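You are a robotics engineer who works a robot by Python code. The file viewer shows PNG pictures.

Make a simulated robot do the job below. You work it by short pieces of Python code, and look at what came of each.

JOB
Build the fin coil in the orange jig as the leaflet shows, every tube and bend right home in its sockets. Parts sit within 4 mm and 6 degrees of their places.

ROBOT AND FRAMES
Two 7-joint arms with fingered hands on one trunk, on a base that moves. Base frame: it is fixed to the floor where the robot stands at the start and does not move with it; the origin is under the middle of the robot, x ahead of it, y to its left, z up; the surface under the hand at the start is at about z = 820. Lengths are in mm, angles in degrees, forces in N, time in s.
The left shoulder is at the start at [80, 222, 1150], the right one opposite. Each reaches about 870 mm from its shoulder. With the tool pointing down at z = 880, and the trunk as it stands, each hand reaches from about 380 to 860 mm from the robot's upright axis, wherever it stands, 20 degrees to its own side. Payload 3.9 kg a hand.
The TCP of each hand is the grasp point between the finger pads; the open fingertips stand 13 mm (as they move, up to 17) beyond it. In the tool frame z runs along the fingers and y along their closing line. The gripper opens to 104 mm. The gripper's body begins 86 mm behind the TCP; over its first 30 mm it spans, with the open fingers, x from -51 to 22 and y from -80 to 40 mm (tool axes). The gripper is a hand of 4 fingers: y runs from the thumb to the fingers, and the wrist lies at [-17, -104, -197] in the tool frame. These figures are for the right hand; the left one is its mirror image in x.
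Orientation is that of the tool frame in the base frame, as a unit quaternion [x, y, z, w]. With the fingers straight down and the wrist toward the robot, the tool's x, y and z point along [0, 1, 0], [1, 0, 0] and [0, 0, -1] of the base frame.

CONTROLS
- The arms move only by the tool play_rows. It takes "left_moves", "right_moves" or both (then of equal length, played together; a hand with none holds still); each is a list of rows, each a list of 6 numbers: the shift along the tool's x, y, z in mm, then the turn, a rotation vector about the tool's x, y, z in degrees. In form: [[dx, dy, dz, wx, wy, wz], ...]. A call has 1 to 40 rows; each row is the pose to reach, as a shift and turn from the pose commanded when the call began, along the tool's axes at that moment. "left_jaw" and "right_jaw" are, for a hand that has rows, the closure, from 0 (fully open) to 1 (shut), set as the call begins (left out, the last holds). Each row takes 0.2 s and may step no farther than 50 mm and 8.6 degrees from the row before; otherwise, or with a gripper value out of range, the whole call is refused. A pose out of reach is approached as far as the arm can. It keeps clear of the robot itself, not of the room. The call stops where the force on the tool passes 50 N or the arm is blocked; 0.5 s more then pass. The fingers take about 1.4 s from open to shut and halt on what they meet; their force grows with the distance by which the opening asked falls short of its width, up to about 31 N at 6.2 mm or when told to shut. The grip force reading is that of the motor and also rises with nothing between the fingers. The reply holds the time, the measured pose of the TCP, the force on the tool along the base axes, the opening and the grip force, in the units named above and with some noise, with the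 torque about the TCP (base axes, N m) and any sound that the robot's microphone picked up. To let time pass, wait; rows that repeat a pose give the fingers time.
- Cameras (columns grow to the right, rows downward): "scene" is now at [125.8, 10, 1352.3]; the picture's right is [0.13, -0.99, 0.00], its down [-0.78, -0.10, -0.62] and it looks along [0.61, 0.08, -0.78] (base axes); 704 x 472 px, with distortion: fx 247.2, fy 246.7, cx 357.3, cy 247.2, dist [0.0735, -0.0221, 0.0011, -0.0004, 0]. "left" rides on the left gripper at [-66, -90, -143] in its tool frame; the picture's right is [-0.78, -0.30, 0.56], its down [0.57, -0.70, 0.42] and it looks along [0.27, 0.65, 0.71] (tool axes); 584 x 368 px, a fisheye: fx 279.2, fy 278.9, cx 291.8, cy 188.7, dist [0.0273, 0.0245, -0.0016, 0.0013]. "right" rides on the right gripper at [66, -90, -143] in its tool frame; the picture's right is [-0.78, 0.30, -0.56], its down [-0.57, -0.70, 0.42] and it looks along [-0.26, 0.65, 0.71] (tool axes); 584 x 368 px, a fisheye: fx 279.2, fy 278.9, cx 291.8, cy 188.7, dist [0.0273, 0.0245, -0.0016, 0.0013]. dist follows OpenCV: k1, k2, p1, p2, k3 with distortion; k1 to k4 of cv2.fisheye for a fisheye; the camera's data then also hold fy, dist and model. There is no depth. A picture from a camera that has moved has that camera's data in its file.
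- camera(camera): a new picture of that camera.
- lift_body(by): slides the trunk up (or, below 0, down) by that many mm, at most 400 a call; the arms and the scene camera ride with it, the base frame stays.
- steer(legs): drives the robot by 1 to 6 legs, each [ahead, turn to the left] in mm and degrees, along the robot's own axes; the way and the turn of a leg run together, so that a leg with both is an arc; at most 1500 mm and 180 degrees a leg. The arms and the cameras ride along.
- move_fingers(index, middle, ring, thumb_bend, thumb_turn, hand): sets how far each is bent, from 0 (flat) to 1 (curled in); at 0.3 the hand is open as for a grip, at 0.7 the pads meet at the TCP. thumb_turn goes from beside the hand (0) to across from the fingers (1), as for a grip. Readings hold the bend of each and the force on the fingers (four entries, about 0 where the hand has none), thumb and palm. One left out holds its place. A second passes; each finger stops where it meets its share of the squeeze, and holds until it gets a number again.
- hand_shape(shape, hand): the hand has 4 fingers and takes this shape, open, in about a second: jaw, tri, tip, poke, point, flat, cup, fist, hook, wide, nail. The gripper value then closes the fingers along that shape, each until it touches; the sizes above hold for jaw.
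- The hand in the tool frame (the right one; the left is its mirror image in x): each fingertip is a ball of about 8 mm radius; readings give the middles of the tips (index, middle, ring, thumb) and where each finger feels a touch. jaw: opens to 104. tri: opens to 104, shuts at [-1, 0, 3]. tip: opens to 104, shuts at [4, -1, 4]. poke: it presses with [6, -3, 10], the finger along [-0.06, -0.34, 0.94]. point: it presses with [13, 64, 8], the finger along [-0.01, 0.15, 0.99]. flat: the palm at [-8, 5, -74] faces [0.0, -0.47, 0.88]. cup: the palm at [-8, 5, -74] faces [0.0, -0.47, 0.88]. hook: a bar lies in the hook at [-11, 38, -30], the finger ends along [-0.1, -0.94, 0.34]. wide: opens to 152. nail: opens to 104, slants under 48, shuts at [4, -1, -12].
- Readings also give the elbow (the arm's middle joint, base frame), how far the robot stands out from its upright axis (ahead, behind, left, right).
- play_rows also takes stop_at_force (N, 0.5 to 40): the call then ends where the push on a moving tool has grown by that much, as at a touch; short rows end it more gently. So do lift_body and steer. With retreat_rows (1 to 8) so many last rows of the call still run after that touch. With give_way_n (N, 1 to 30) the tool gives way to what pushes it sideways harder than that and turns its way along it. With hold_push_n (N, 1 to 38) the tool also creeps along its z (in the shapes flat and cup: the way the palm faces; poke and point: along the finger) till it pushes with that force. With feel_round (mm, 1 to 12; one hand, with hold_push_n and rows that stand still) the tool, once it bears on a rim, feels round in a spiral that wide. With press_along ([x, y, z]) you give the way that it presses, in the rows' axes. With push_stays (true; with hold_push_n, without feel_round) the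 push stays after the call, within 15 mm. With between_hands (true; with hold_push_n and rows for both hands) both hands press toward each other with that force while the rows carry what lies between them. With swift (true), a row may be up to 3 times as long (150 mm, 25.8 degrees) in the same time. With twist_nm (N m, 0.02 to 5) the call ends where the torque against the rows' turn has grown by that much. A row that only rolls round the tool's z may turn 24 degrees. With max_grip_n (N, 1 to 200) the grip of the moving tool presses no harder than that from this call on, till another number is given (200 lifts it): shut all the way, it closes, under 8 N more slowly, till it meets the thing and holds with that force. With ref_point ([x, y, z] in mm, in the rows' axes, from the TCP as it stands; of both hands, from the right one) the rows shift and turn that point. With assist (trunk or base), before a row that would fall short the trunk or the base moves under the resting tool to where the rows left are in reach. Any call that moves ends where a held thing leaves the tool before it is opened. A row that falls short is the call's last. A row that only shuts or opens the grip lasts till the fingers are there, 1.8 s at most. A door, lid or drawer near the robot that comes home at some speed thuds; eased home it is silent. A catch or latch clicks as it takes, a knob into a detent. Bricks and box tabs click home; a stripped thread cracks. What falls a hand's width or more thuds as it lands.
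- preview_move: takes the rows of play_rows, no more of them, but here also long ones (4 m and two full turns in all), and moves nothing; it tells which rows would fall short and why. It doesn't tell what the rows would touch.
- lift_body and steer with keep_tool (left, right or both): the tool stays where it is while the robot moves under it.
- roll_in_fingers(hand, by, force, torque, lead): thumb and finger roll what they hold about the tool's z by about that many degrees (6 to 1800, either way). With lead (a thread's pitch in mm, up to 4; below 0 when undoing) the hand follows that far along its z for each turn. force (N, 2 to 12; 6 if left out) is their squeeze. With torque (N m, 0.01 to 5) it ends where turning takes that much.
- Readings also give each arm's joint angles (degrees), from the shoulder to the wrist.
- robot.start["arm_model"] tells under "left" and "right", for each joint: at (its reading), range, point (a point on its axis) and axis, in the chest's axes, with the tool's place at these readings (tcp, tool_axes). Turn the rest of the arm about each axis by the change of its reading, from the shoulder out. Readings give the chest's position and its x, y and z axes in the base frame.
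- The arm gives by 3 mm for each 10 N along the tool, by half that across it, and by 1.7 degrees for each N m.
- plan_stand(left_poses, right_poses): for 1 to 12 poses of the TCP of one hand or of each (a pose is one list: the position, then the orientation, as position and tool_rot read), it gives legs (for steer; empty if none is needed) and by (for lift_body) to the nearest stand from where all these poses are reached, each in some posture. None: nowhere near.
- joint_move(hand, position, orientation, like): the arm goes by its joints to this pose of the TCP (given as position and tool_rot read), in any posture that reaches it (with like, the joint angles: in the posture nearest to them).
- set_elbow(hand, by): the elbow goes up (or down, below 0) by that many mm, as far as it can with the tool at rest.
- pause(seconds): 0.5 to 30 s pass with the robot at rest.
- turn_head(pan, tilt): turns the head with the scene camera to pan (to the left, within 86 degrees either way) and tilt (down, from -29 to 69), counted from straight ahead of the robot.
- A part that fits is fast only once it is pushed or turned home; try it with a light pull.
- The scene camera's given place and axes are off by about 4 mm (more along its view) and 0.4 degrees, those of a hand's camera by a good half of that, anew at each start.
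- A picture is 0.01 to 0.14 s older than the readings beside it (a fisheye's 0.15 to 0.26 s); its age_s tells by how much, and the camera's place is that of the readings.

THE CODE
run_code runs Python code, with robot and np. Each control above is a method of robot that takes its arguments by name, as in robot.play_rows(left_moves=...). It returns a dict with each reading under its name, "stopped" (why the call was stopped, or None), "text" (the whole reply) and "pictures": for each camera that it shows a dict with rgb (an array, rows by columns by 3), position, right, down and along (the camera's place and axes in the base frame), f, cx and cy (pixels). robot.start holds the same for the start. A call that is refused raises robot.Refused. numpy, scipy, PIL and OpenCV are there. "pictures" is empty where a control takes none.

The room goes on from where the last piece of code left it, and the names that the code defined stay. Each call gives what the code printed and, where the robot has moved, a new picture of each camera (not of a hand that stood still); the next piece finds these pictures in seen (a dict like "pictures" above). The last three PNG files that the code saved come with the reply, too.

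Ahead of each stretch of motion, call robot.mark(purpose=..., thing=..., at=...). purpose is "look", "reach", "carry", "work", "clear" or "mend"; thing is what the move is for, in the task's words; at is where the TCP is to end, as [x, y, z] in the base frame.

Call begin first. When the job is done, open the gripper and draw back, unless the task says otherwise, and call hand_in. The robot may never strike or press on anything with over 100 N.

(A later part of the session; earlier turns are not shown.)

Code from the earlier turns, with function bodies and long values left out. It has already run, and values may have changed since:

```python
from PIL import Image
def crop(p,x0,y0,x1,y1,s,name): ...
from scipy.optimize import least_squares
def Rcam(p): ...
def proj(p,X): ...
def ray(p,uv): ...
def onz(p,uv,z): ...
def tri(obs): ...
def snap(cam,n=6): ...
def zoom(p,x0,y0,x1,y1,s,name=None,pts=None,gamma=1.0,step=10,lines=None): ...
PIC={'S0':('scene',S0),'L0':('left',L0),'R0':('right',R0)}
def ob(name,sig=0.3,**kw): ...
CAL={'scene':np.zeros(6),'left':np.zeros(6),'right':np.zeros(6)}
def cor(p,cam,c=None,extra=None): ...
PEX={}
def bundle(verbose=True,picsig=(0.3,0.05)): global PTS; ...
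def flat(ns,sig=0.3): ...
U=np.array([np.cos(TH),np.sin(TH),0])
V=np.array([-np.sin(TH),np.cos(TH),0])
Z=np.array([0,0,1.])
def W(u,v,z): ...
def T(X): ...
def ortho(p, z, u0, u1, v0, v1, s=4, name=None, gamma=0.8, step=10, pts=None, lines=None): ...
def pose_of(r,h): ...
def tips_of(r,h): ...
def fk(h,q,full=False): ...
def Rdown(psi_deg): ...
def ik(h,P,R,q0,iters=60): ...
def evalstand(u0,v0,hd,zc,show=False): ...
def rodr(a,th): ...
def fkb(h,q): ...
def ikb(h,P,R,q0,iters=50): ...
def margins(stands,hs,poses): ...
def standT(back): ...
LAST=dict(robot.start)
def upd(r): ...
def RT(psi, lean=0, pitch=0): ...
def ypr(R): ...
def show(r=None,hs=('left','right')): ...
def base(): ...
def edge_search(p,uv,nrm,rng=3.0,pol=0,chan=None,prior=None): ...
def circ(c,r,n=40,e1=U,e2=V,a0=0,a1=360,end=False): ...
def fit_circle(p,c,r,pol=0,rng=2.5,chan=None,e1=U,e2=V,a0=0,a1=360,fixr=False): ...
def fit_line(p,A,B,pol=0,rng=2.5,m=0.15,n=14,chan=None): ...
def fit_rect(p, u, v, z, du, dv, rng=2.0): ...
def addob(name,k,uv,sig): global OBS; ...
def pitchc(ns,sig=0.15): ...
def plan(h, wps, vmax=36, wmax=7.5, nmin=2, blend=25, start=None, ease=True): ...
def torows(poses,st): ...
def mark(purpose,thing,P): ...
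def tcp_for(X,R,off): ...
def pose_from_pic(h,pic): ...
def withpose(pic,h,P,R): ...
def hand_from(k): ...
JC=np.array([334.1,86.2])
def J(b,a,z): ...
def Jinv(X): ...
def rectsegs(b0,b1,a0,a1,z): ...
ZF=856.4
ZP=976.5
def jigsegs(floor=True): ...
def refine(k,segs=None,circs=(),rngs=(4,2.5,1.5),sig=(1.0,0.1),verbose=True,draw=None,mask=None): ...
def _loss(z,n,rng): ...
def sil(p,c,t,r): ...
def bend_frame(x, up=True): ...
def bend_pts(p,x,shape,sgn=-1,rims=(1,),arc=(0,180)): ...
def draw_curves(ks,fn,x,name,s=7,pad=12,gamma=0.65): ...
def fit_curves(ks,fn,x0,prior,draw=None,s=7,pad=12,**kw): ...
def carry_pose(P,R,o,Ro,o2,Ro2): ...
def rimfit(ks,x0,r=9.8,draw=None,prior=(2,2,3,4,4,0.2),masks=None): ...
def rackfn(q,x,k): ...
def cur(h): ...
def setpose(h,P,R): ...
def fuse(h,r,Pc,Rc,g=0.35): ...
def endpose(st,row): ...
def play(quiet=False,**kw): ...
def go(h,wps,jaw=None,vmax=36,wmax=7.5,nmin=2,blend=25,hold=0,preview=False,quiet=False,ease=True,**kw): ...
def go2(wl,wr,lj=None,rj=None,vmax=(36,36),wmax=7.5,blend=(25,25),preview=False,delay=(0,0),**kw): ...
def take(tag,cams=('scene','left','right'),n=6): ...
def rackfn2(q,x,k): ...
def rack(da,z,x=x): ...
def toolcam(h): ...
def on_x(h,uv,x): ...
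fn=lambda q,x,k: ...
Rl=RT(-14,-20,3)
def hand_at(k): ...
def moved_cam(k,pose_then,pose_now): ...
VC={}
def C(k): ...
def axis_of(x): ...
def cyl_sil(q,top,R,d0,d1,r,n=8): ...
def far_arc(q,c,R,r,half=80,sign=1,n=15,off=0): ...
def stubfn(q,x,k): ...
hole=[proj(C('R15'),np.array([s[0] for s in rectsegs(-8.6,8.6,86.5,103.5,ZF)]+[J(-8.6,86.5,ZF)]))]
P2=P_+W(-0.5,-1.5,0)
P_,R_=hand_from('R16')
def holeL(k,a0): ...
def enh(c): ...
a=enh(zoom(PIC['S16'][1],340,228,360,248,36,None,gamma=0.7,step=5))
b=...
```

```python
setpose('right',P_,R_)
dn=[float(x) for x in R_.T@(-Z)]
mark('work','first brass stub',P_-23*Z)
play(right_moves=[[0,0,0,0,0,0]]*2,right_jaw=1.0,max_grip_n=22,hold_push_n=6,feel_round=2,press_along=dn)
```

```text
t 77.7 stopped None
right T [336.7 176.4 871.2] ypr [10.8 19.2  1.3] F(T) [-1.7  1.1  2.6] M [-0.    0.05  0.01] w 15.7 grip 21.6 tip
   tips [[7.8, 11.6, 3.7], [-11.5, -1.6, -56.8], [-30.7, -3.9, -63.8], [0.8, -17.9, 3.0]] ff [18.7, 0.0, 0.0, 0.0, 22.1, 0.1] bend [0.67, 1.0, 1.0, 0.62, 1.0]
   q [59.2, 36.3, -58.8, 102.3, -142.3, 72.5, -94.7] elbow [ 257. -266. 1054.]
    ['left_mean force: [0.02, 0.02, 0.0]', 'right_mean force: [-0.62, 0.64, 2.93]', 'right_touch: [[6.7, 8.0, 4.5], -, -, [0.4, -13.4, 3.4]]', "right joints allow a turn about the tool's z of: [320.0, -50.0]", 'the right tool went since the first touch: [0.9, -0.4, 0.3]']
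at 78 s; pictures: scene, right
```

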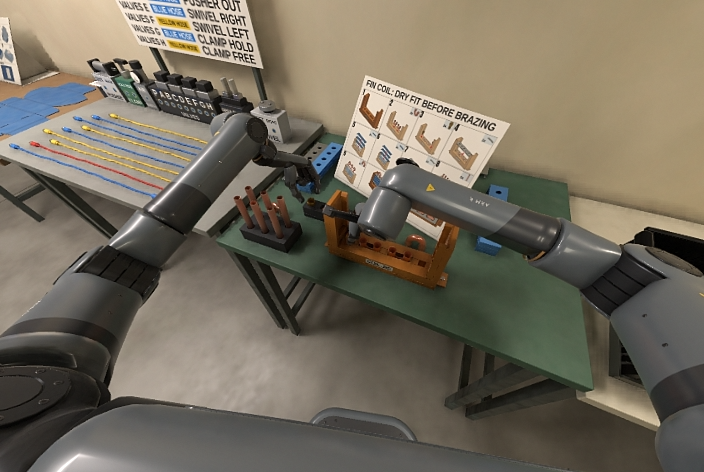

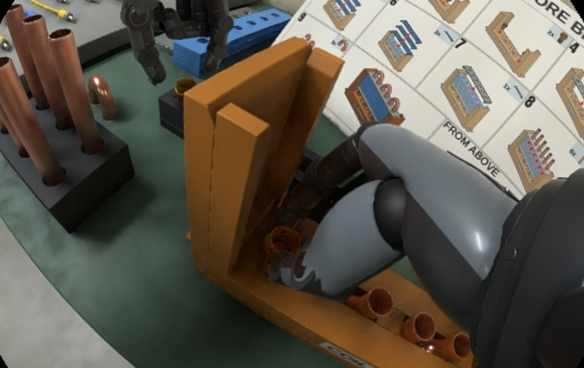

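```python
P_,R_=cur('right')
mark('clear','first brass stub',W(350,-125,1045))
play(right_moves=[list(R_.T@(W(0,-0.3,0.6)))+[0,0,0]]*3,right_jaw=0.72)
take(17); refine('R17'); refine('S17')
q=toolcam('left'); PL,RL=cur('left')
zoom(PIC['L17'][1],270,190,350,300,9,'a.png',gamma=0.55,pts=proj(C('L17'),np.vstack([tips_of(LAST,'left')[[0,3]],rack(95,872.4)])),lines=[proj(C('L17'),circ(rack(95,872.4),10,30,end=True))])
zoom(PIC['R17'][1],120,30,230,140,9,'b.png',gamma=0.55,pts=proj(C('R17'),np.vstack([tips_of(LAST,'left')[[0,3]],rack(95,872.4)])),lines=[proj(C('R17'),circ(rack(95,872.4),10,30,end=True))])
print(T(PL),ypr(RL),T(pose_of(LAST,'left')[0]))
```

```text
t 79.5 stopped None
right T [337.2 175.9 871. ] ypr [10.7 19.2  1.2] F(T) [1.2 0.2 3.6] M [-0.01  0.08  0.  ] w 31.6 grip 0.0 tip
   tips [[9.9, 21.5, 3.9], [-10.6, -3.2, -46.1], [-31.2, -6.8, -53.6], [0.1, -25.0, 2.8]] ff [0.1, 0.1, 0.1, 0.1, 3.3, 0.0] bend [0.6, 0.93, 0.95, 0.57, 1.0]
   q [59.2, 36.4, -58.8, 102.3, -142.3, 72.5, -94.7] elbow [ 257. -266. 1052.]
    ['left_mean force: [0.06, 0.19, -0.36]', 'right_mean force: [1.23, -0.01, 3.07]', 'right_touch: [-, -, -, [-6.3, -27.5, 11.5]]', "right joints allow a turn about the tool's z of: [320.0, -50.0]"]
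R17 ex [-0.71  0.43  1.2  -0.03  0.03  0.05] inl 122 / 173 med 0.31
S17 ex [ 0.1   0.12  0.37 -0.01  0.    0.01] inl 124 / 164 med 0.19
[416.14 344.15 890.38] [-13.84 -20.05   3.11] [414.9 345.4 890.9]
at 80 s; pictures: scene, right, a.png, b.png
```

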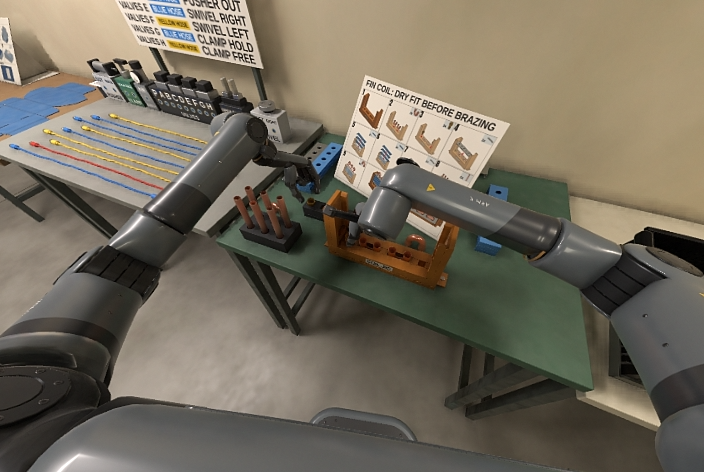

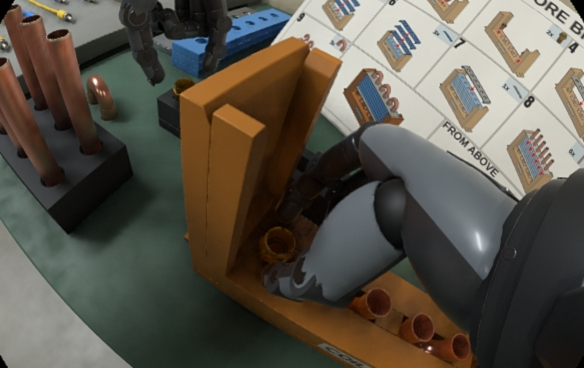

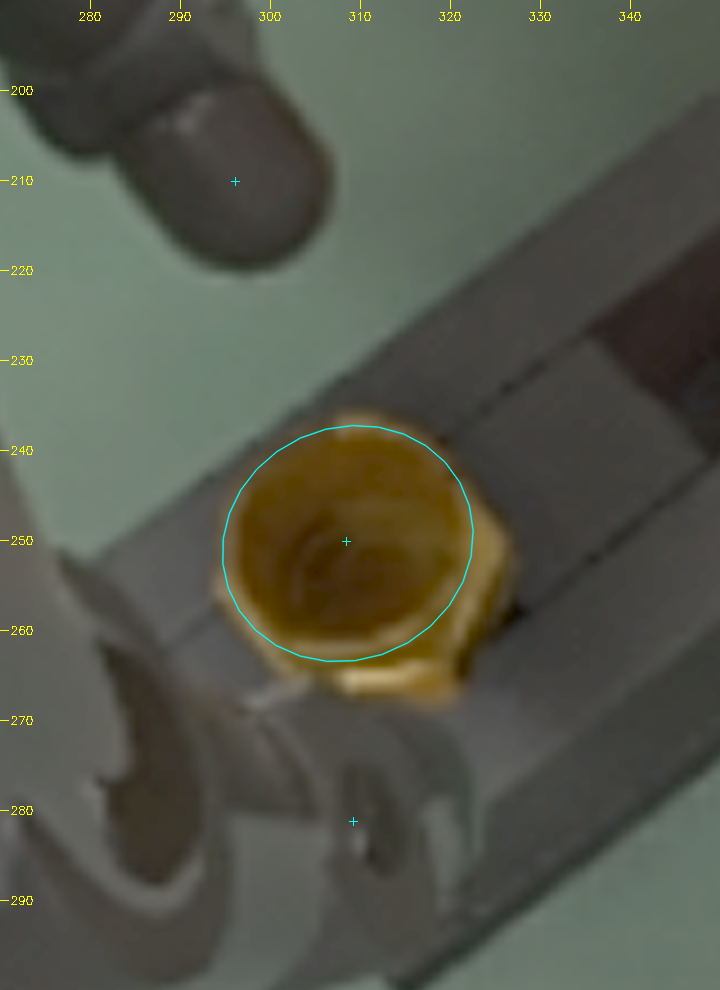

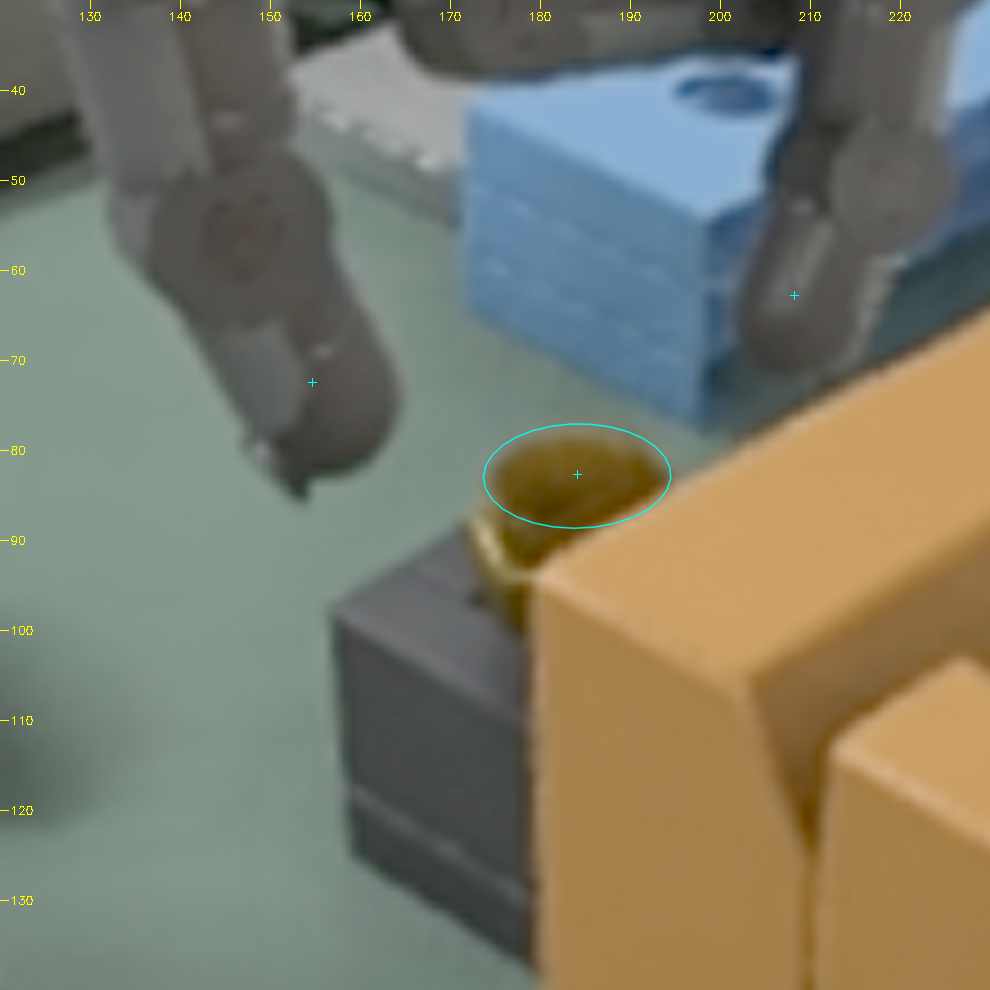

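```python
P_,R_=cur('right'); PL,RL=cur('left')
Pl=tcp_for(rack(95,868.8)+W(0.3,0,0),Rl,[-4,-1,3.5]); print(T(Pl))
wr=[(P_+W(0,-3,35),R_),(P_+W(0,-40,110),R_),(W(350,10,1030),RT(14,12,0)),(W(380,-110,1030),RT(22,6,0)),(W(480,-270,1000),RT(30,0,0))]
wl=[(Pl+7*Z,Rl),(Pl,Rl)]
go2(wl,wr,preview=True,vmax=(3,38))
```

```text
[417.07 343.42 870.67]
rows 8 17
17 right hand would fall short: row 15, 16, 17 (row 15: joint 7 at its end (1 is at the shoulder); short by 20.0 mm and 1.0 degrees; another posture of the arm reaches the last pose; with assist the robot looks for a place from which the rows are in reach)
left fingertips at the last pose, as now bent (base frame): [[509.0, 199.0, 869.0], [504.0, 243.0, 911.0], [512.0, 262.0, 912.0], [470.0, 232.0, 870.0]]
right fingertips at the last pose, as now bent (base frame): [[405.0, -376.0, 994.0], [386.0, -401.0, 1044.0], [387.0, -421.0, 1052.0], [362.0, -396.0, 995.0]]
at 80 s; pictures: scene
```

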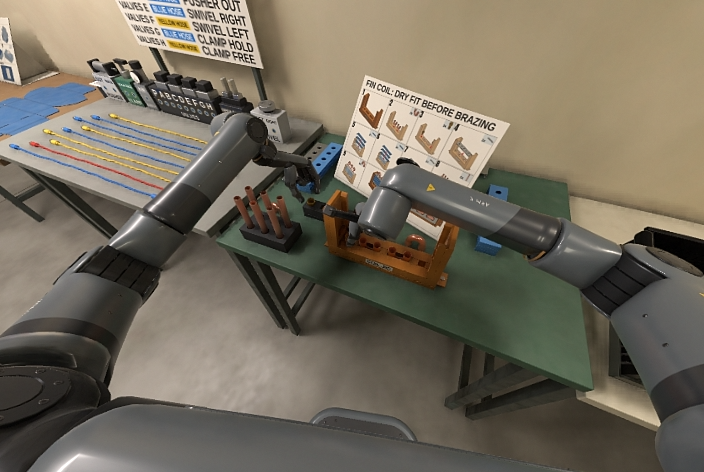

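```python
wr=[(P_+W(0,-3,35),R_),(P_+W(0,-40,110),R_),(W(350,10,1030),RT(10,19,0)),(W(390,-110,1030),RT(12,19,0)),(W(520,-250,1000),RT(14,19,0))]
r=go2(wl,wr,preview=True,vmax=(3,38))
if r['text'].startswith('every'):
    go2(wl,wr,vmax=(3,38))
    take(18); refine('R18'); refine('S18')
    zoom(PIC['L18'][1],270,190,350,300,9,'a.png',gamma=0.55,pts=proj(C('L18'),np.vstack([tips_of(LAST,'left')[[0,3]],rack(95,872.4)])),lines=[proj(C('L18'),circ(rack(95,872.4),10,30,end=True))])
    zoom(PIC['R18'][1],120,20,400,200,5,'b.png',gamma=0.6,step=20)
```

```text
rows 8 17
17 every row is in reach
left fingertips at the last pose, as now bent (base frame): [[509.0, 199.0, 869.0], [504.0, 243.0, 911.0], [512.0, 262.0, 912.0], [470.0, 232.0, 870.0]]
right fingertips at the last pose, as now bent (base frame): [[452.0, -373.0, 998.0], [427.0, -407.0, 1038.0], [422.0, -427.0, 1040.0], [406.0, -380.0, 995.0]]
rows 8 17
t 83.5 stopped None
left T [414.7 344.8 869.8] ypr [-13.5 -20.1   3.3] F(T) [-0.2  0.1  0.8] M [ 0.01 -0.04 -0.04] w 34.5 grip 0.1 tip
   tips [[-8.6, 25.6, 3.6], [11.3, -3.3, -46.0], [29.7, -7.4, -53.9], [0.4, -26.1, 2.5]] ff [0.0, 0.1, 0.0, 0.0, 0.0, 0.0] bend [0.56, 0.93, 0.95, 0.57, 1.0]
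   q [38.6, 44.3, -22.6, 82.3, 75.8, -72.0, -1.5] elbow [  -1.  408. 1010.]
right T [ 516.8 -252.3  997.9] ypr [13.9 19.  -0.4] F(T) [-0.7  0.5  0.1] M [ 0.03  0.02 -0.03] w 29.2 grip 0.0 tip
   tips [[9.9, 21.5, 3.9], [-10.6, -3.2, -46.1], [-31.2, -6.8, -53.6], [0.5, -23.7, 2.6]] ff [0.0, 0.0, 0.1, 0.0, 0.0, 0.0] bend [0.6, 0.93, 0.95, 0.59, 1.0]
   q [20.2, 83.2, -12.5, 85.2, -81.3, 57.4, -172.9] elbow [ 120. -490. 1126.]
    ["left joints allow a turn about the tool's z of: [50.0, -140.0]", "right joints allow a turn about the tool's z of: [150.0, 0.0]"]
pose differs right [-2.12 -1.93 -2.03]
R18 ex [ 0.44  0.18  0.53  0.    0.06 -0.01] inl 10 / 10 med 0.17
S18 ex [ 0.06  0.24  0.4  -0.    0.01  0.02] inl 154 / 167 med 0.13
at 84 s; pictures: scene, right, left, a.png, b.png
```

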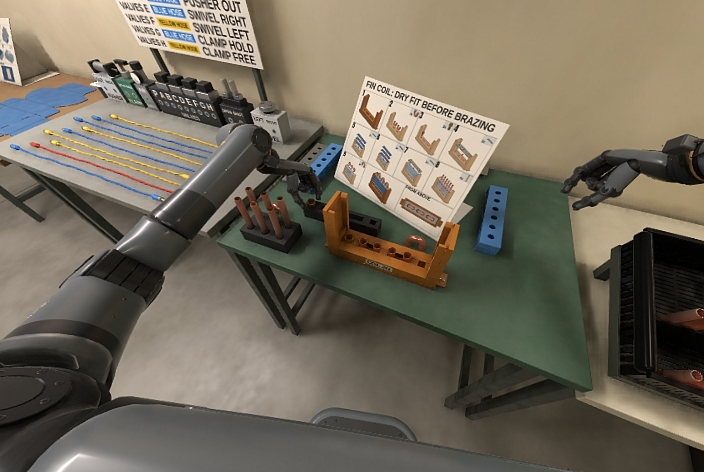

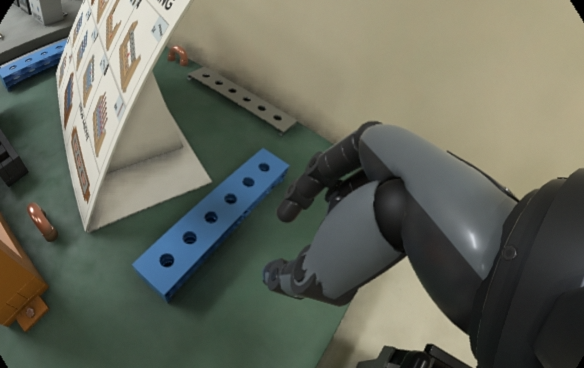

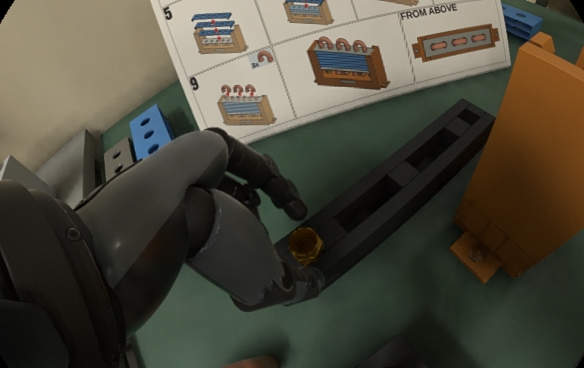

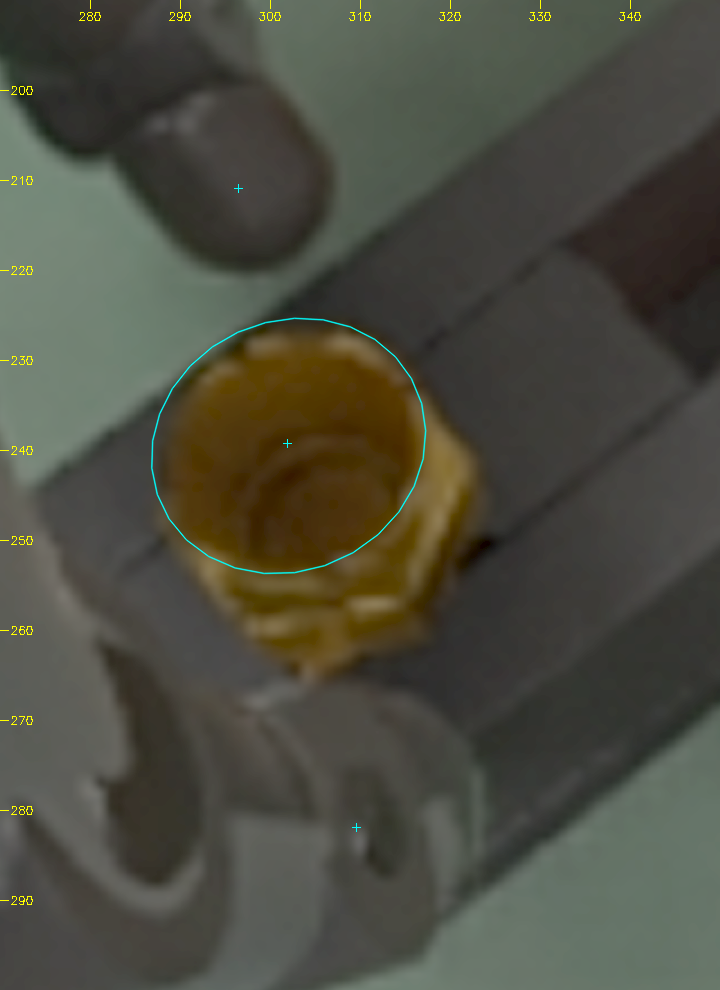

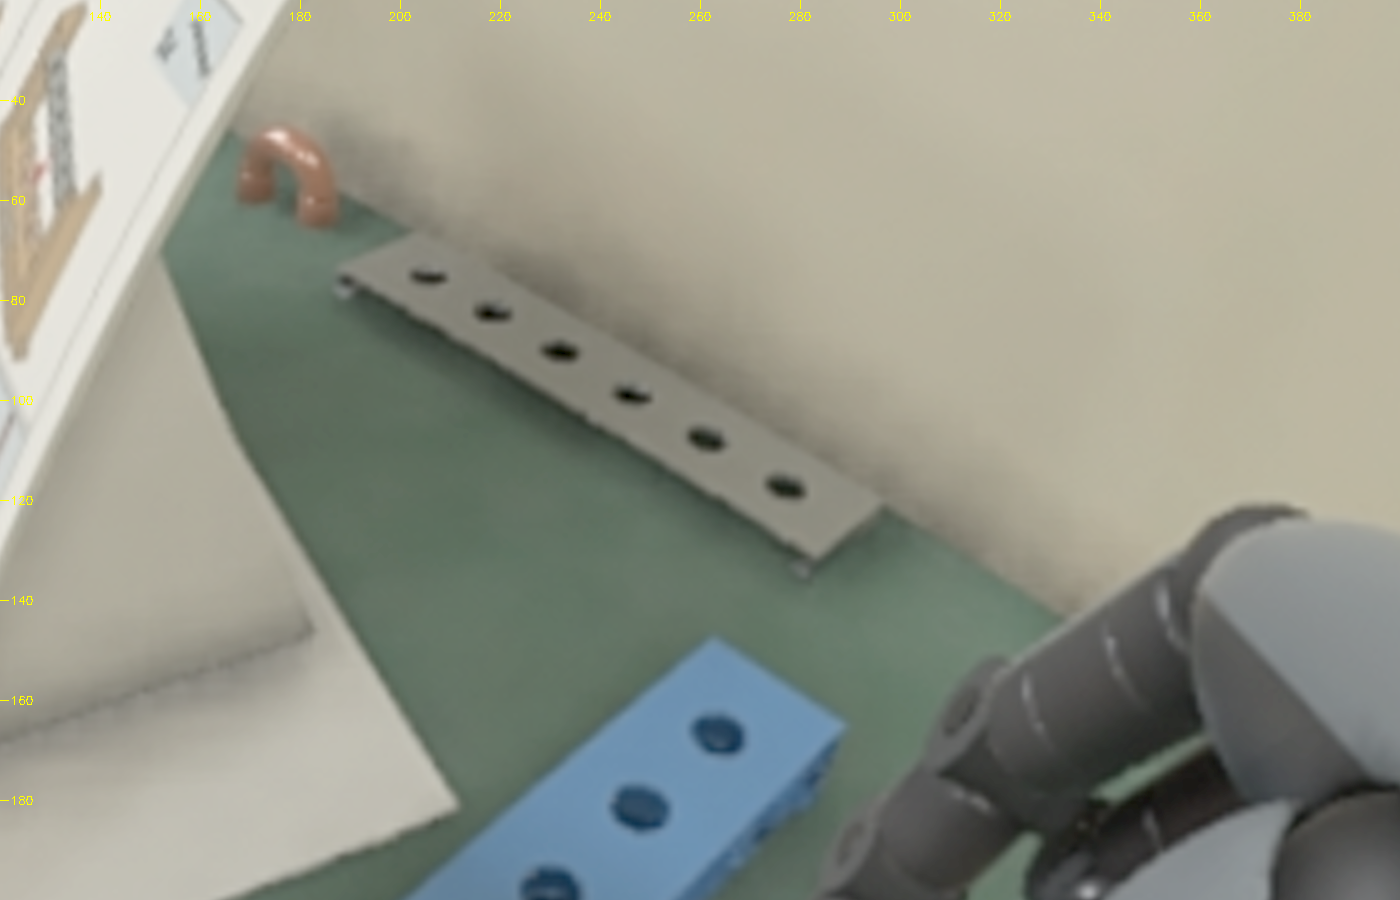

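```python
mark('reach','second brass stub',Pl)
play(left_moves=[[0,-0.3,0,0,0,0]]*8,left_jaw=1.0,max_grip_n=20)
P_,R_=cur('left')
Rl2=RT(-10,-20,3); Pl2=tcp_for(J(0,-95,868.8),Rl2,[-4,-1.5,3.5]); print(T(Pl2))
mark('carry','second brass stub',Pl2)
go('left',[(P_+36*Z,R_)],vmax=12)
P_,R_=cur('left')
wl=[(W(412,335,1010),RT(-13,-18,3)),(W(390,170,1018),Rl2),(Pl2+W(5,45,115),Rl2),(Pl2+W(0,5,40),Rl2)]
go('left',wl,preview=True)
```

```text
t 86.2 stopped None
left T [415.  344.4 869.9] ypr [-13.5 -20.1   3.4] F(T) [ 0.1 -1.8 -0.6] M [-0.02 -0.01  0.  ] w 16.1 grip 19.8 tip
   tips [[-7.3, 14.0, 3.7], [10.8, -2.0, -56.2], [30.5, -5.2, -64.9], [1.8, -17.4, 2.0]] ff [17.0, 0.0, 0.0, 0.0, 16.9, 0.0] bend [0.66, 1.0, 1.0, 0.63, 1.0]
   q [38.6, 44.3, -22.6, 82.4, 75.8, -72.1, -1.5] elbow [  -1.  408. 1010.]
    ['left_mean force: [-0.35, -0.43, -0.1]', 'left_touch: [[-5.8, 9.8, 3.4], -, -, [-1.5, -12.7, 2.9]]', 'right_mean force: [-0.03, 0.15, 0.11]', "left joints allow a turn about the tool's z of: [50.0, -140.0]"]
[336.25  -4.24 870.64]
t 87.5 stopped None
left T [415.8 345.1 906.3] ypr [-13.5 -20.    3.3] F(T) [ 0.   0.  -0.8] M [-0.01  0.02  0.02] w 16.0 grip 20.2 tip
   tips [[-7.3, 14.0, 3.7], [10.8, -2.0, -56.2], [30.5, -5.2, -64.9], [1.4, -16.1, 2.6]] ff [18.0, 0.0, 0.0, 0.0, 18.0, 0.1] bend [0.66, 1.0, 1.0, 0.63, 1.0]
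   q [40.7, 45.8, -21.2, 84.4, 76.8, -75.3, 1.0] elbow [   4.  412. 1023.]
    ['left_touch: [[-6.2, 9.8, 3.1], -, -, [-0.9, -10.3, 3.0]]', "left joints allow a turn about the tool's z of: [50.0, -140.0]"]
16 every row is in reach
left fingertips at the last pose, as now bent (base frame): [[331.0, -104.0, 910.0], [337.0, -63.0, 961.0], [343.0, -43.0, 963.0], [309.0, -81.0, 910.0]]
at 88 s; pictures: scene, left
```

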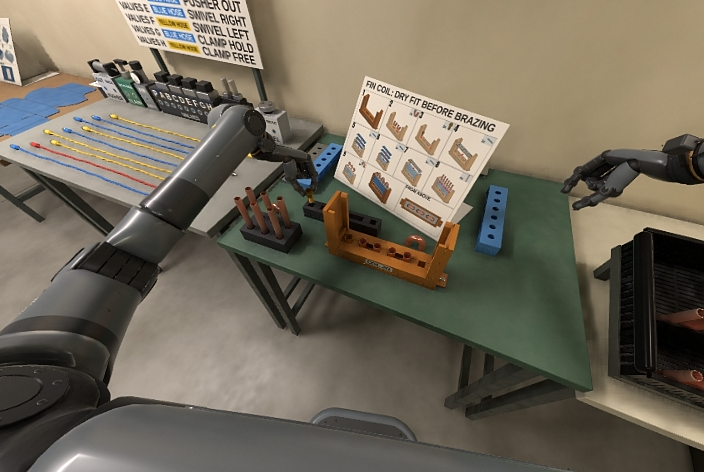

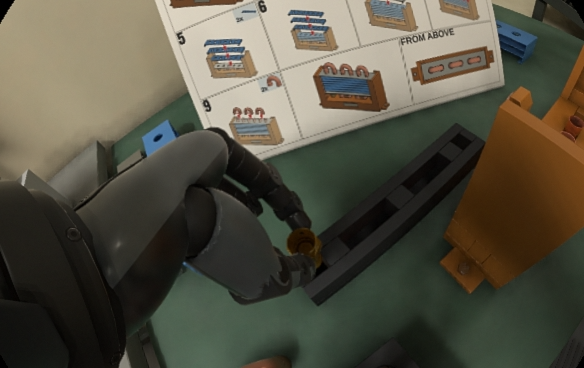

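```python
take(19,('scene','left')); refine('S19')
go('left',wl,vmax=34,blend=20)
take(20); refine('L20',sig=(2,0.2),draw='b.png'); refine('S20'); refine('R20')
P_,R_=hand_from('L20'); print(T(P_),ypr(R_))
axis=[P_+R_@np.array([-3.5,-0.8,3])+R_@(Rl.T@(-Z))*d for d in(-4.5,12,35)]; print(Jinv(np.array(axis)))
ims=[]
for k,w in(('L20',35),('S20',16),('R20',22)):
    c=proj(C(k),axis[1])[0]; ims.append(zoom(C(k),round(c[0])-w,round(c[1])-w,round(c[0])+w,round(c[1])+w,260/w,None,gamma=0.55,step=5,pts=proj(C(k),axis))[:515,:515])
Image.fromarray(np.hstack(ims)).save('a.png')
```

```text
S19 ex [-0.02  0.3   0.4   0.   -0.    0.02] inl 148 / 163 med 0.15
t 91.1 stopped None
left T [335.9   0.6 911.2] ypr [-10.1 -20.1   3.1] F(T) [ 0.4 -0.1  0. ] M [-0.01  0.02 -0.01] w 16.5 grip 19.5 tip
   tips [[-7.3, 14.0, 3.7], [10.8, -2.0, -56.2], [30.5, -5.2, -64.9], [0.1, -16.1, 1.8]] ff [18.1, 0.0, 0.1, 0.0, 18.1, 0.0] bend [0.66, 1.0, 1.0, 0.62, 1.0]
   q [41.0, 29.5, -50.4, 119.4, 39.5, -75.9, 57.0] elbow [ 31. 339. 971.]
    ['left_touch: [[-5.8, 10.3, 3.5], -, -, [-1.9, -11.0, 1.8]]', "left joints allow a turn about the tool's z of: [220.0, -110.0]"]
L20 ex [ 0.63 -0.87 -3.03  0.09 -0.03  0.26] inl 140 / 186 med 0.26
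S20 ex [ 0.07  0.24  0.23 -0.02  0.02 -0.02] inl 105 / 146 med 0.19
R20 ex [ 0.35  0.27  0.38 -0.    0.05 -0.01] inl 10 / 10 med 0.11
[334.68  -0.26 914.35] [-10.33 -19.94   3.03]
[[ -0.78 -90.53 917.27]
 [ -0.79 -90.51 900.77]
 [ -0.8  -90.48 877.77]]
at 91 s; pictures: scene, left, b.png, a.png
```

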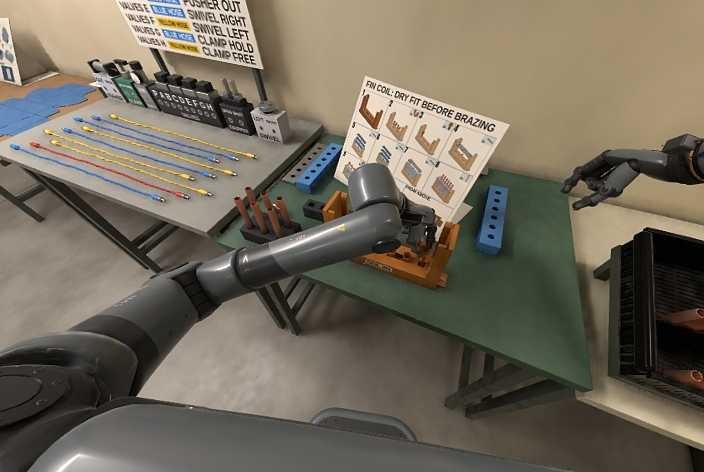

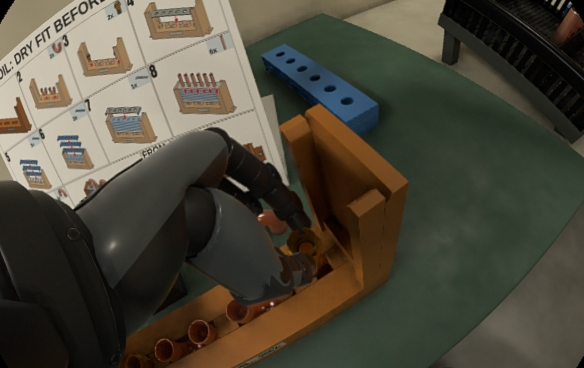

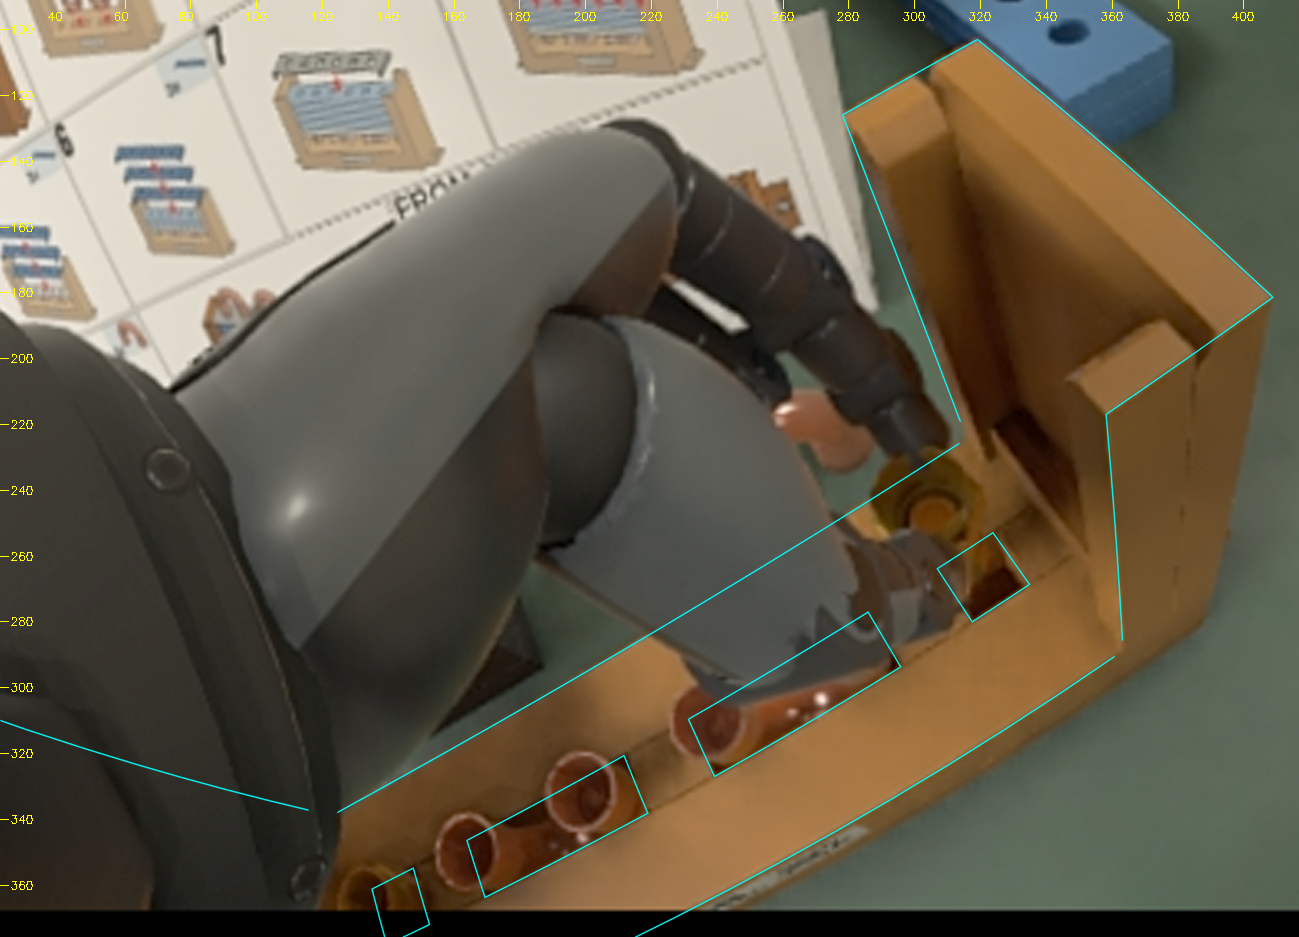

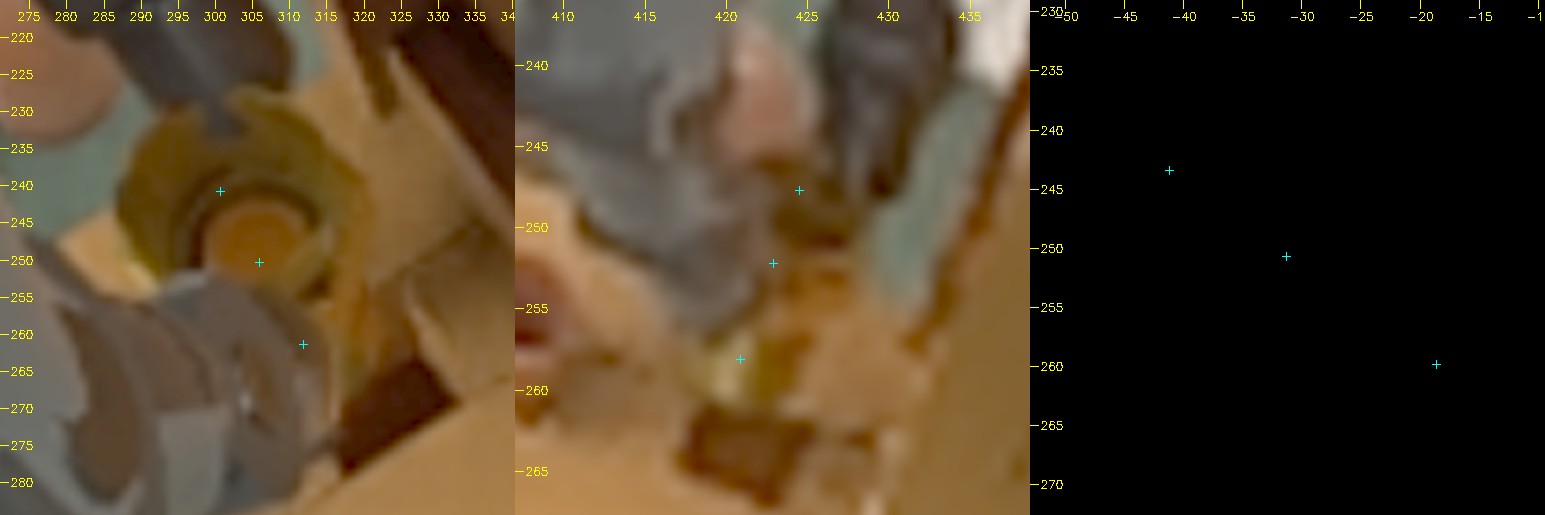

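```python
def jigmodel(g):
    # returns list of segments for jig parameters g
    du,dv,dz,dyaw,hp,hw,hl,ca,pw,pl,sl=g
    c,s=np.cos(np.radians(dyaw)),np.sin(np.radians(dyaw))
    Jg=lambda b,a,z:J(du+c*b-s*a,dv+s*b+c*a,z+dz)
    S=[]
    for a,l in((95,sl),(38,pl),(-38,pl),(-95,sl)):
        cs=[Jg(-pw,a-l,ZF),Jg(-pw,a+l,ZF),Jg(pw,a+l,ZF),Jg(pw,a-l,ZF)]; S+=[(cs[i],cs[(i+1)%4]) for i in range(4)]
    S+=[(Jg(hw,-105,ZF),Jg(hw,0,ZF)),(Jg(hw,0,ZF),Jg(hw,105,ZF)),(Jg(-hw,-105,ZF),Jg(-hw,0,ZF)),(Jg(-hw,0,ZF),Jg(-hw,105,ZF))]
    for g_ in(1,-1):
        S+=[(Jg(-hw,g_*hl,ZF+hp),Jg(hw,g_*hl,ZF+hp))]
        for b in(hw,-hw): S+=[(Jg(b,g_*hl,ZF+hp),Jg(b,g_*(hl-9),ZF+hp)),(Jg(b,g_*(ca+13),ZF+hp),Jg(b,g_*ca,ZF+hp)),(Jg(b,g_*ca,ZF+hp),Jg(b,g_*ca,ZF+10))]
    return np.array(S)
G0=np.array([0,0,0,0,ZP-ZF,36,140.2,112.5,8.6,27.6,8.5]); GJ=G0.copy()
ks=['S0','R0','S1','R1','R2','R3','R5','S5','R6','R7','S7','R8','R9','R10','S10','L10','L11','L12','L13','R13','R14','L14','R15','R16','R17','S18','L20','L1','L7']
for it in range(3):
    D=[]; SG=jigmodel(GJ)
    for k in ks:
        q=C(k); I=[];Ss=[];Q=[];N=[]
        for i,(A,B) in enumerate(SG):
            L=np.linalg.norm(np.diff(proj(q,[A,B]),axis=0))
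            if L<5: continue
            n=int(np.clip(L/5,3,8)); a,nn,w,x,t=fit_line(q,A,B,0,2.0,0.15,n)
            ok=(w>0.6)&(np.abs(t)<(1.5 if it==0 else 1.0))
            if ok.mean()<0.5: continue
            I+=[i]*ok.sum(); Ss+=list(np.linspace(.15,.85,n)[ok]); Q+=list(a[ok]); N+=list(nn[ok])
        D.append((np.array(I),np.array(Ss)[:,None],np.array(Q),np.array(N)))
    cams=['scene','left','right']; pr={'scene':np.array([2.5,2.5,4,.3,.3,.3]),'left':np.array([1.5,1.5,2.2,.18,.18,.18]),'right':np.array([1.5,1.5,2.2,.18,.18,.18])}
    ps=np.array([.7,.7,.7,.08,.08,.08]); n=sum(len(d[0]) for d in D)
    def f(x):
        g=x[:11]; SG=jigmodel(g); cal=x[11:29].reshape(3,6); ex=x[29:].reshape(-1,6); r=[]
        for j,k in enumerate(ks):
            I,Ss,Q,N=D[j]; X=SG[I,0]*(1-Ss)+SG[I,1]*Ss
            r.append(((proj(cor(PIC[k][1],PIC[k][0],cal[cams.index(PIC[k][0])],ex[j]),X)-Q)*N).sum(1)/0.6)
        return np.concatenate(r+[(ex/ps).ravel()]+[cal[i]/pr[c] for i,c in enumerate(cams)]+[(g-G0)/np.array([3,3,1,0.5,1,1,1,1,.3,.3,.3])])
    x0=np.r_[GJ,np.concatenate([CAL[c] for c in cams]),np.concatenate([PEX.get(k,np.zeros(6)) for k in ks])]
    so=least_squares(f,x0,loss=lambda z:_loss(z,n,1.3),max_nfev=12)
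    GJ=so.x[:11].copy()
    for i,c in enumerate(cams): CAL[c]=so.x[11+6*i:17+6*i].copy()
    for j,k in enumerate(ks): PEX[k]=so.x[29+6*j:35+6*j].copy()
    print(it,n,np.median(np.abs(so.fun[:n]*.6)).round(3),GJ); print(CAL)
for k in ks: print(k,PEX[k],end=' ')
```

```text
0 2445 0.145 [ -0.12  -0.48   0.18  -0.07 120.19  35.99 140.09 112.26   8.79  27.81   8.67]
{'scene': array([ 0.12,  3.45,  3.97, -0.19,  0.17,  0.15]), 'left': array([ 0.81, -2.5 , -2.55, -0.25, -0.14,  0.13]), 'right': array([-0.19, -0.15, -0.32, -0.18,  0.11,  0.09])}
1 2221 0.13 [  0.03  -0.22   0.01  -0.05 120.23  35.99 140.07 112.26   8.81  27.81   8.66]
{'scene': array([ 0.22,  3.21,  4.25, -0.2 ,  0.14,  0.14]), 'left': array([ 0.36, -2.64, -2.5 , -0.27, -0.11,  0.13]), 'right': array([-0.33, -0.3 , -0.09, -0.17,  0.1 ,  0.09])}
2 2231 0.126 [ -0.02  -0.13   0.05  -0.05 120.25  35.99 140.08 112.26   8.8   27.8    8.67]
{'scene': array([ 0.14,  3.22,  4.17, -0.2 ,  0.13,  0.13]), 'left': array([ 0.41, -2.68, -2.64, -0.28, -0.12,  0.12]), 'right': array([-0.4 , -0.37, -0.16, -0.17,  0.1 ,  0.08])}
S0 [-0.09  0.14  0.15  0.    0.    0.  ] R0 [ 0.3  -0.34  0.52  0.04  0.05  0.01] S1 [ 0.03  0.02 -0.04 -0.01 -0.   -0.01] R1 [-0.54  0.48  0.46 -0.04 -0.03 -0.03] R2 [ 0.42 -0.46 -0.93 -0.01  0.01 -0.02] R3 [-1.22 -0.91  0.3   0.03 -0.01 -0.01] R5 [ 0.67  0.38 -1.11 -0.01  0.06 -0.05] S5 [-0.    0.06  0.03 -0.    0.    0.01] R6 [ 0.05  0.51  0.19 -0.01 -0.02 -0.02] R7 [-0.11 -0.68 -0.23  0.01 -0.03  0.01] S7 [ 0.06  0.03  0.04 -0.01  0.01  0.01] R8 [-0.34  0.41  0.04 -0.03 -0.03  0.04] R9 [ 1.03 -0.73 -1.38  0.01  0.02 -0.02] R10 [ 0.04  0.19 -0.21  0.03 -0.01  0.  ] S10 [-0.05 -0.01 -0.11  0.   -0.01  0.  ] L10 [-0.08  0.62  0.35 -0.01  0.01  0.02] L11 [-0.07 -0.64  0.53  0.03 -0.03 -0.04] L12 [-0.39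 -1.02 -0.9  -0.08  0.01 -0.04] L13 [-0.09 -0.75  0.3   0.    0.01 -0.04] R13 [ 0.05  0.37  0.02 -0.04 -0.03 -0.02] R14 [ 0.36  0.28  0.17 -0.02  0.02 -0.  ] L14 [ 0.16  0.77  0.41 -0.02 -0.02  0.02] R15 [-0.9   0.33  0.55  0.01 -0.    0.06] R16 [ 0.23 -0.14  1.01  0.02  0.01  0.05] R17 [-0.13  0.24  0.59 -0.02  0.    0.03] S18 [ 0.06  0.01  0.06 -0.    0.01  0.01] L20 [ 0.14  0.37 -1.11  0.02 -0.01  0.08] L1 [ 0.13  0.1   0.13 -0.01 -0.02  0.01] L7 [ 0.28 -0.04  0.03  0.01  0.01  0.01]
at 91 s; pictures: none, as the robot has not moved
```

```python
JC=JC+np.array([-0.02,-0.13]); JY=np.radians(-0.27); JA=np.cos(JY)*V-np.sin(JY)*U; JB=np.cos(JY)*U+np.sin(JY)*V; RJ=np.stack([JB,JA,Z],1); ZP=976.7; ZF=856.45
GJ[:4]=0; GJ[4]=ZP-ZF
def jigsegs(floor=True):
    S=jigmodel(GJ); return [tuple(s) for s in (S if floor else S[20:])]
for k in('S19','S20','L20'):
    if k[0]=='S': PEX[k]=np.zeros(6)
    refine(k,sig=(0.8,0.08))
P_,R_=hand_from('L20'); print(T(P_),ypr(R_))
VC['S19m']=moved_cam('S19',PIC['L19'][1]['tcp'],(P_,R_))
def stubfn(q,x,k):
    top,R=axis_of(x); L,rs=x[5],x[6]; bot=top-L*R[:,2]
    if k[0] in 'RL': return [far_arc(q,top,R,10,40,1,8,60),far_arc(q,top,R,10,25,1,6,-50),far_arc(q,bot,R,rs,22,-1,6,55)]
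    if k=='S19m': return [far_arc(q,bot,R,rs,80,-1)]+cyl_sil(q,top,R,24,L-1,rs)
    return [far_arc(q,top,R,10,60,1,10,-40),far_arc(q,bot,R,rs,80,-1)]+cyl_sil(q,top,R,L-10,L-1,rs,5)
x,sd=fit_curves(['L20','S20','S19m'],stubfn,[-1,-91,916.5,0,0,39.3,7.8],[2,2,2,4,4,0.5,0.1],draw='a.png',rngs=(2.5,2,1.3),pad=10); print(x,sd)
top,R=axis_of(x); print('top',Jinv(top),'bottom',Jinv(top-x[5]*R[:,2]))
```

```text
S19 ex [-0.01  0.11  0.08  0.   -0.    0.  ] inl 154 / 167 med 0.12
S20 ex [ 0.08  0.11  0.05 -0.01  0.02 -0.01] inl 109 / 138 med 0.18
L20 ex [ 0.11  0.39 -1.16  0.03  0.01  0.11] inl 157 / 184 med 0.17
[334.97   0.55 912.15] [-10.18 -20.04   3.12]
[  0.56 -90.98 914.04  -1.06  -1.36  39.48   7.77] [0.68 0.22 0.92 0.7  1.08 0.48 0.1 ]
top [  0.56 -90.98 914.04] bottom [  1.49 -91.71 874.58]
at 91 s; pictures: a.png
```

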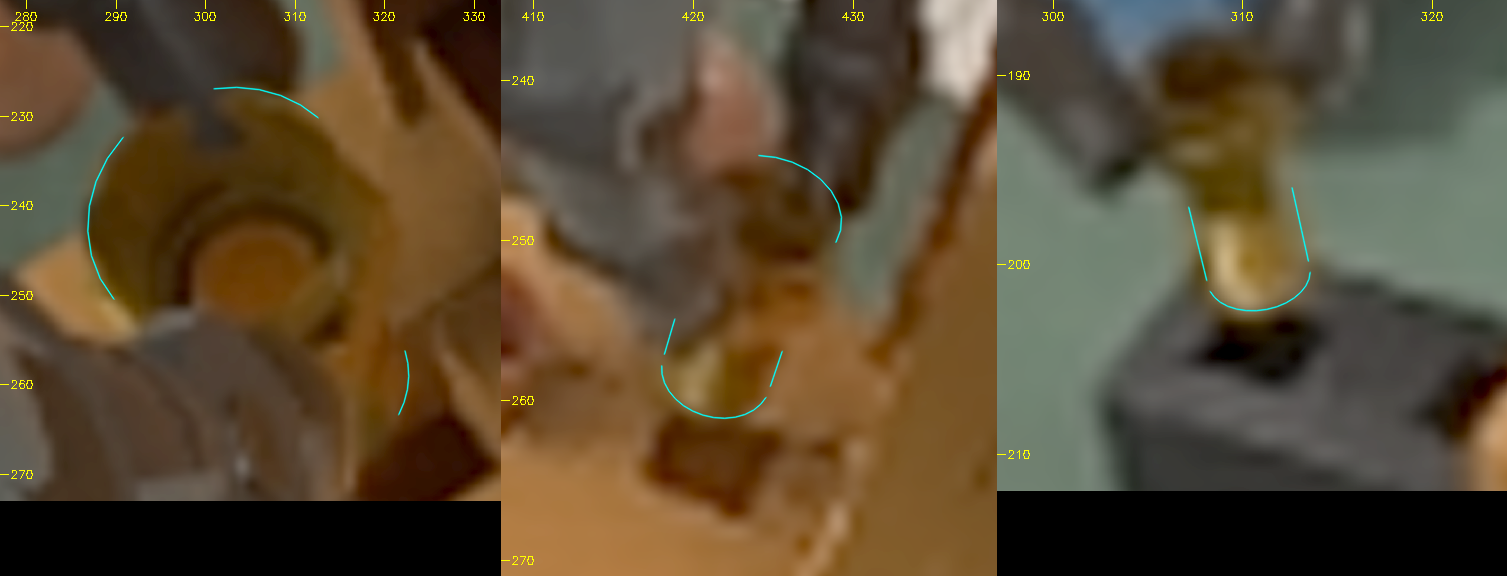

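```python
setpose('left',P_,R_)
top,R=axis_of([0.5,-91.0,914,-0.7,-0.9]); bot=top-39.4*R[:,2]; print(Jinv(bot))
P1,R1=carry_pose(P_,R_,bot,R,J(0,-95,861),RJ); print(T(P1),ypr(R1))
go('left',[(P1,R1)],vmax=8,quiet=True); print(T(pose_of(LAST,'left')[0]))
go('left',[(P1-28*Z,R1)],vmax=3,stop_at_force=7)
```

```text
[  1.12 -91.48 874.61]
[334.43  -3.43 898.6 ] [ -9.82 -19.51   4.18]
[334.1   -2.96 898.3 ]
t 94.7 stopped None
left T [333.8  -4.2 869.3] ypr [ -9.8 -19.7   4. ] F(T) [-0.4 -0.5  0.8] M [-0.04 -0.04  0.  ] w 16.5 grip 19.7 tip
   tips [[-7.3, 14.0, 3.7], [10.8, -2.0, -56.2], [30.5, -5.2, -64.9], [0.1, -16.1, 1.8]] ff [18.0, 0.0, 0.0, 0.1, 18.5, 0.0] bend [0.66, 1.0, 1.0, 0.62, 1.0]
   q [39.3, 29.4, -54.2, 116.4, 36.7, -71.8, 56.9] elbow [ 26. 340. 963.]
    ['left_touch: [[-5.5, 9.3, 3.2], -, -, [-2.2, -10.7, 1.7]]', "left joints allow a turn about the tool's z of: [210.0, -120.0]"]
at 95 s; pictures: scene, left
```

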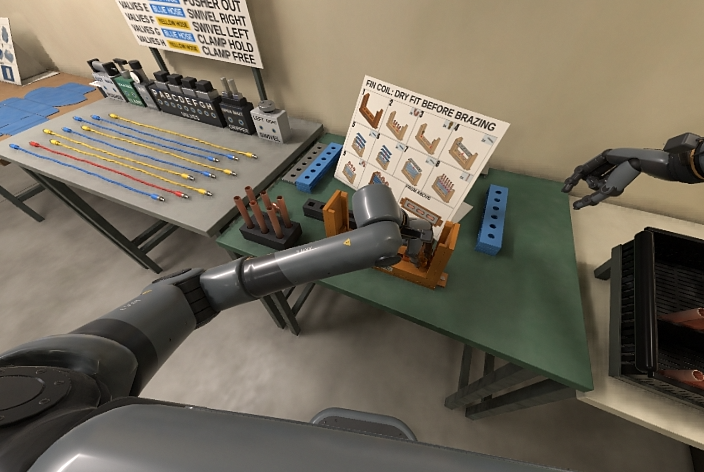

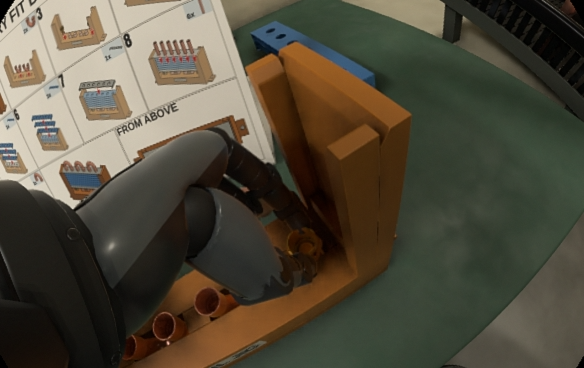

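```python
P_,R_=cur('left')
mark('clear','second brass stub',P_+100*Z)
play(left_moves=[list(R_.T@(W(0,0.3,0.8)))+[0,0,0]]*3,left_jaw=0.72)
take(21); PEX['R21']=np.zeros(6)
zoom(PIC['R21'][1],0,0,330,330,4,'a.png',gamma=0.7,step=20)
ortho(C('R21'),832,400,950,-380,330,1.9,'b.png',step=20,gamma=0.7)
print(T(pose_of(LAST,'right')[0]),T(PIC['R21'][1]['tcp'][0]),T(PIC['R18'][1]['tcp'][0]))
```

```text
t 96.3 stopped None
left T [334.7  -3.9 870.7] ypr [ -9.8 -19.3   4.4] F(T) [ 0.2 -0.1  0.1] M [-0.04  0.04 -0.01] w 31.4 grip 0.0 tip
   tips [[-9.1, 21.4, 3.1], [10.8, -4.3, -46.4], [29.8, -6.4, -55.1], [-0.1, -22.5, 1.8]] ff [0.0, 0.0, 0.1, 0.1, 0.0, 0.0] bend [0.59, 0.93, 0.95, 0.57, 1.0]
   q [39.6, 29.4, -54.2, 116.4, 36.9, -72.4, 57.0] elbow [ 33. 338. 964.]
    ['left_mean force: [0.05, -0.16, 0.05]', 'right_mean force: [0.0, 0.04, -0.07]', "left joints allow a turn about the tool's z of: [210.0, -120.0]"]
pose differs right [-2.02 -1.95 -2.18]
[ 517.01 -252.36  997.8 ] [ 517.34 -252.17  997.88] [ 517.2  -252.14  997.97]
at 96 s; pictures: scene, left, a.png, b.png
```

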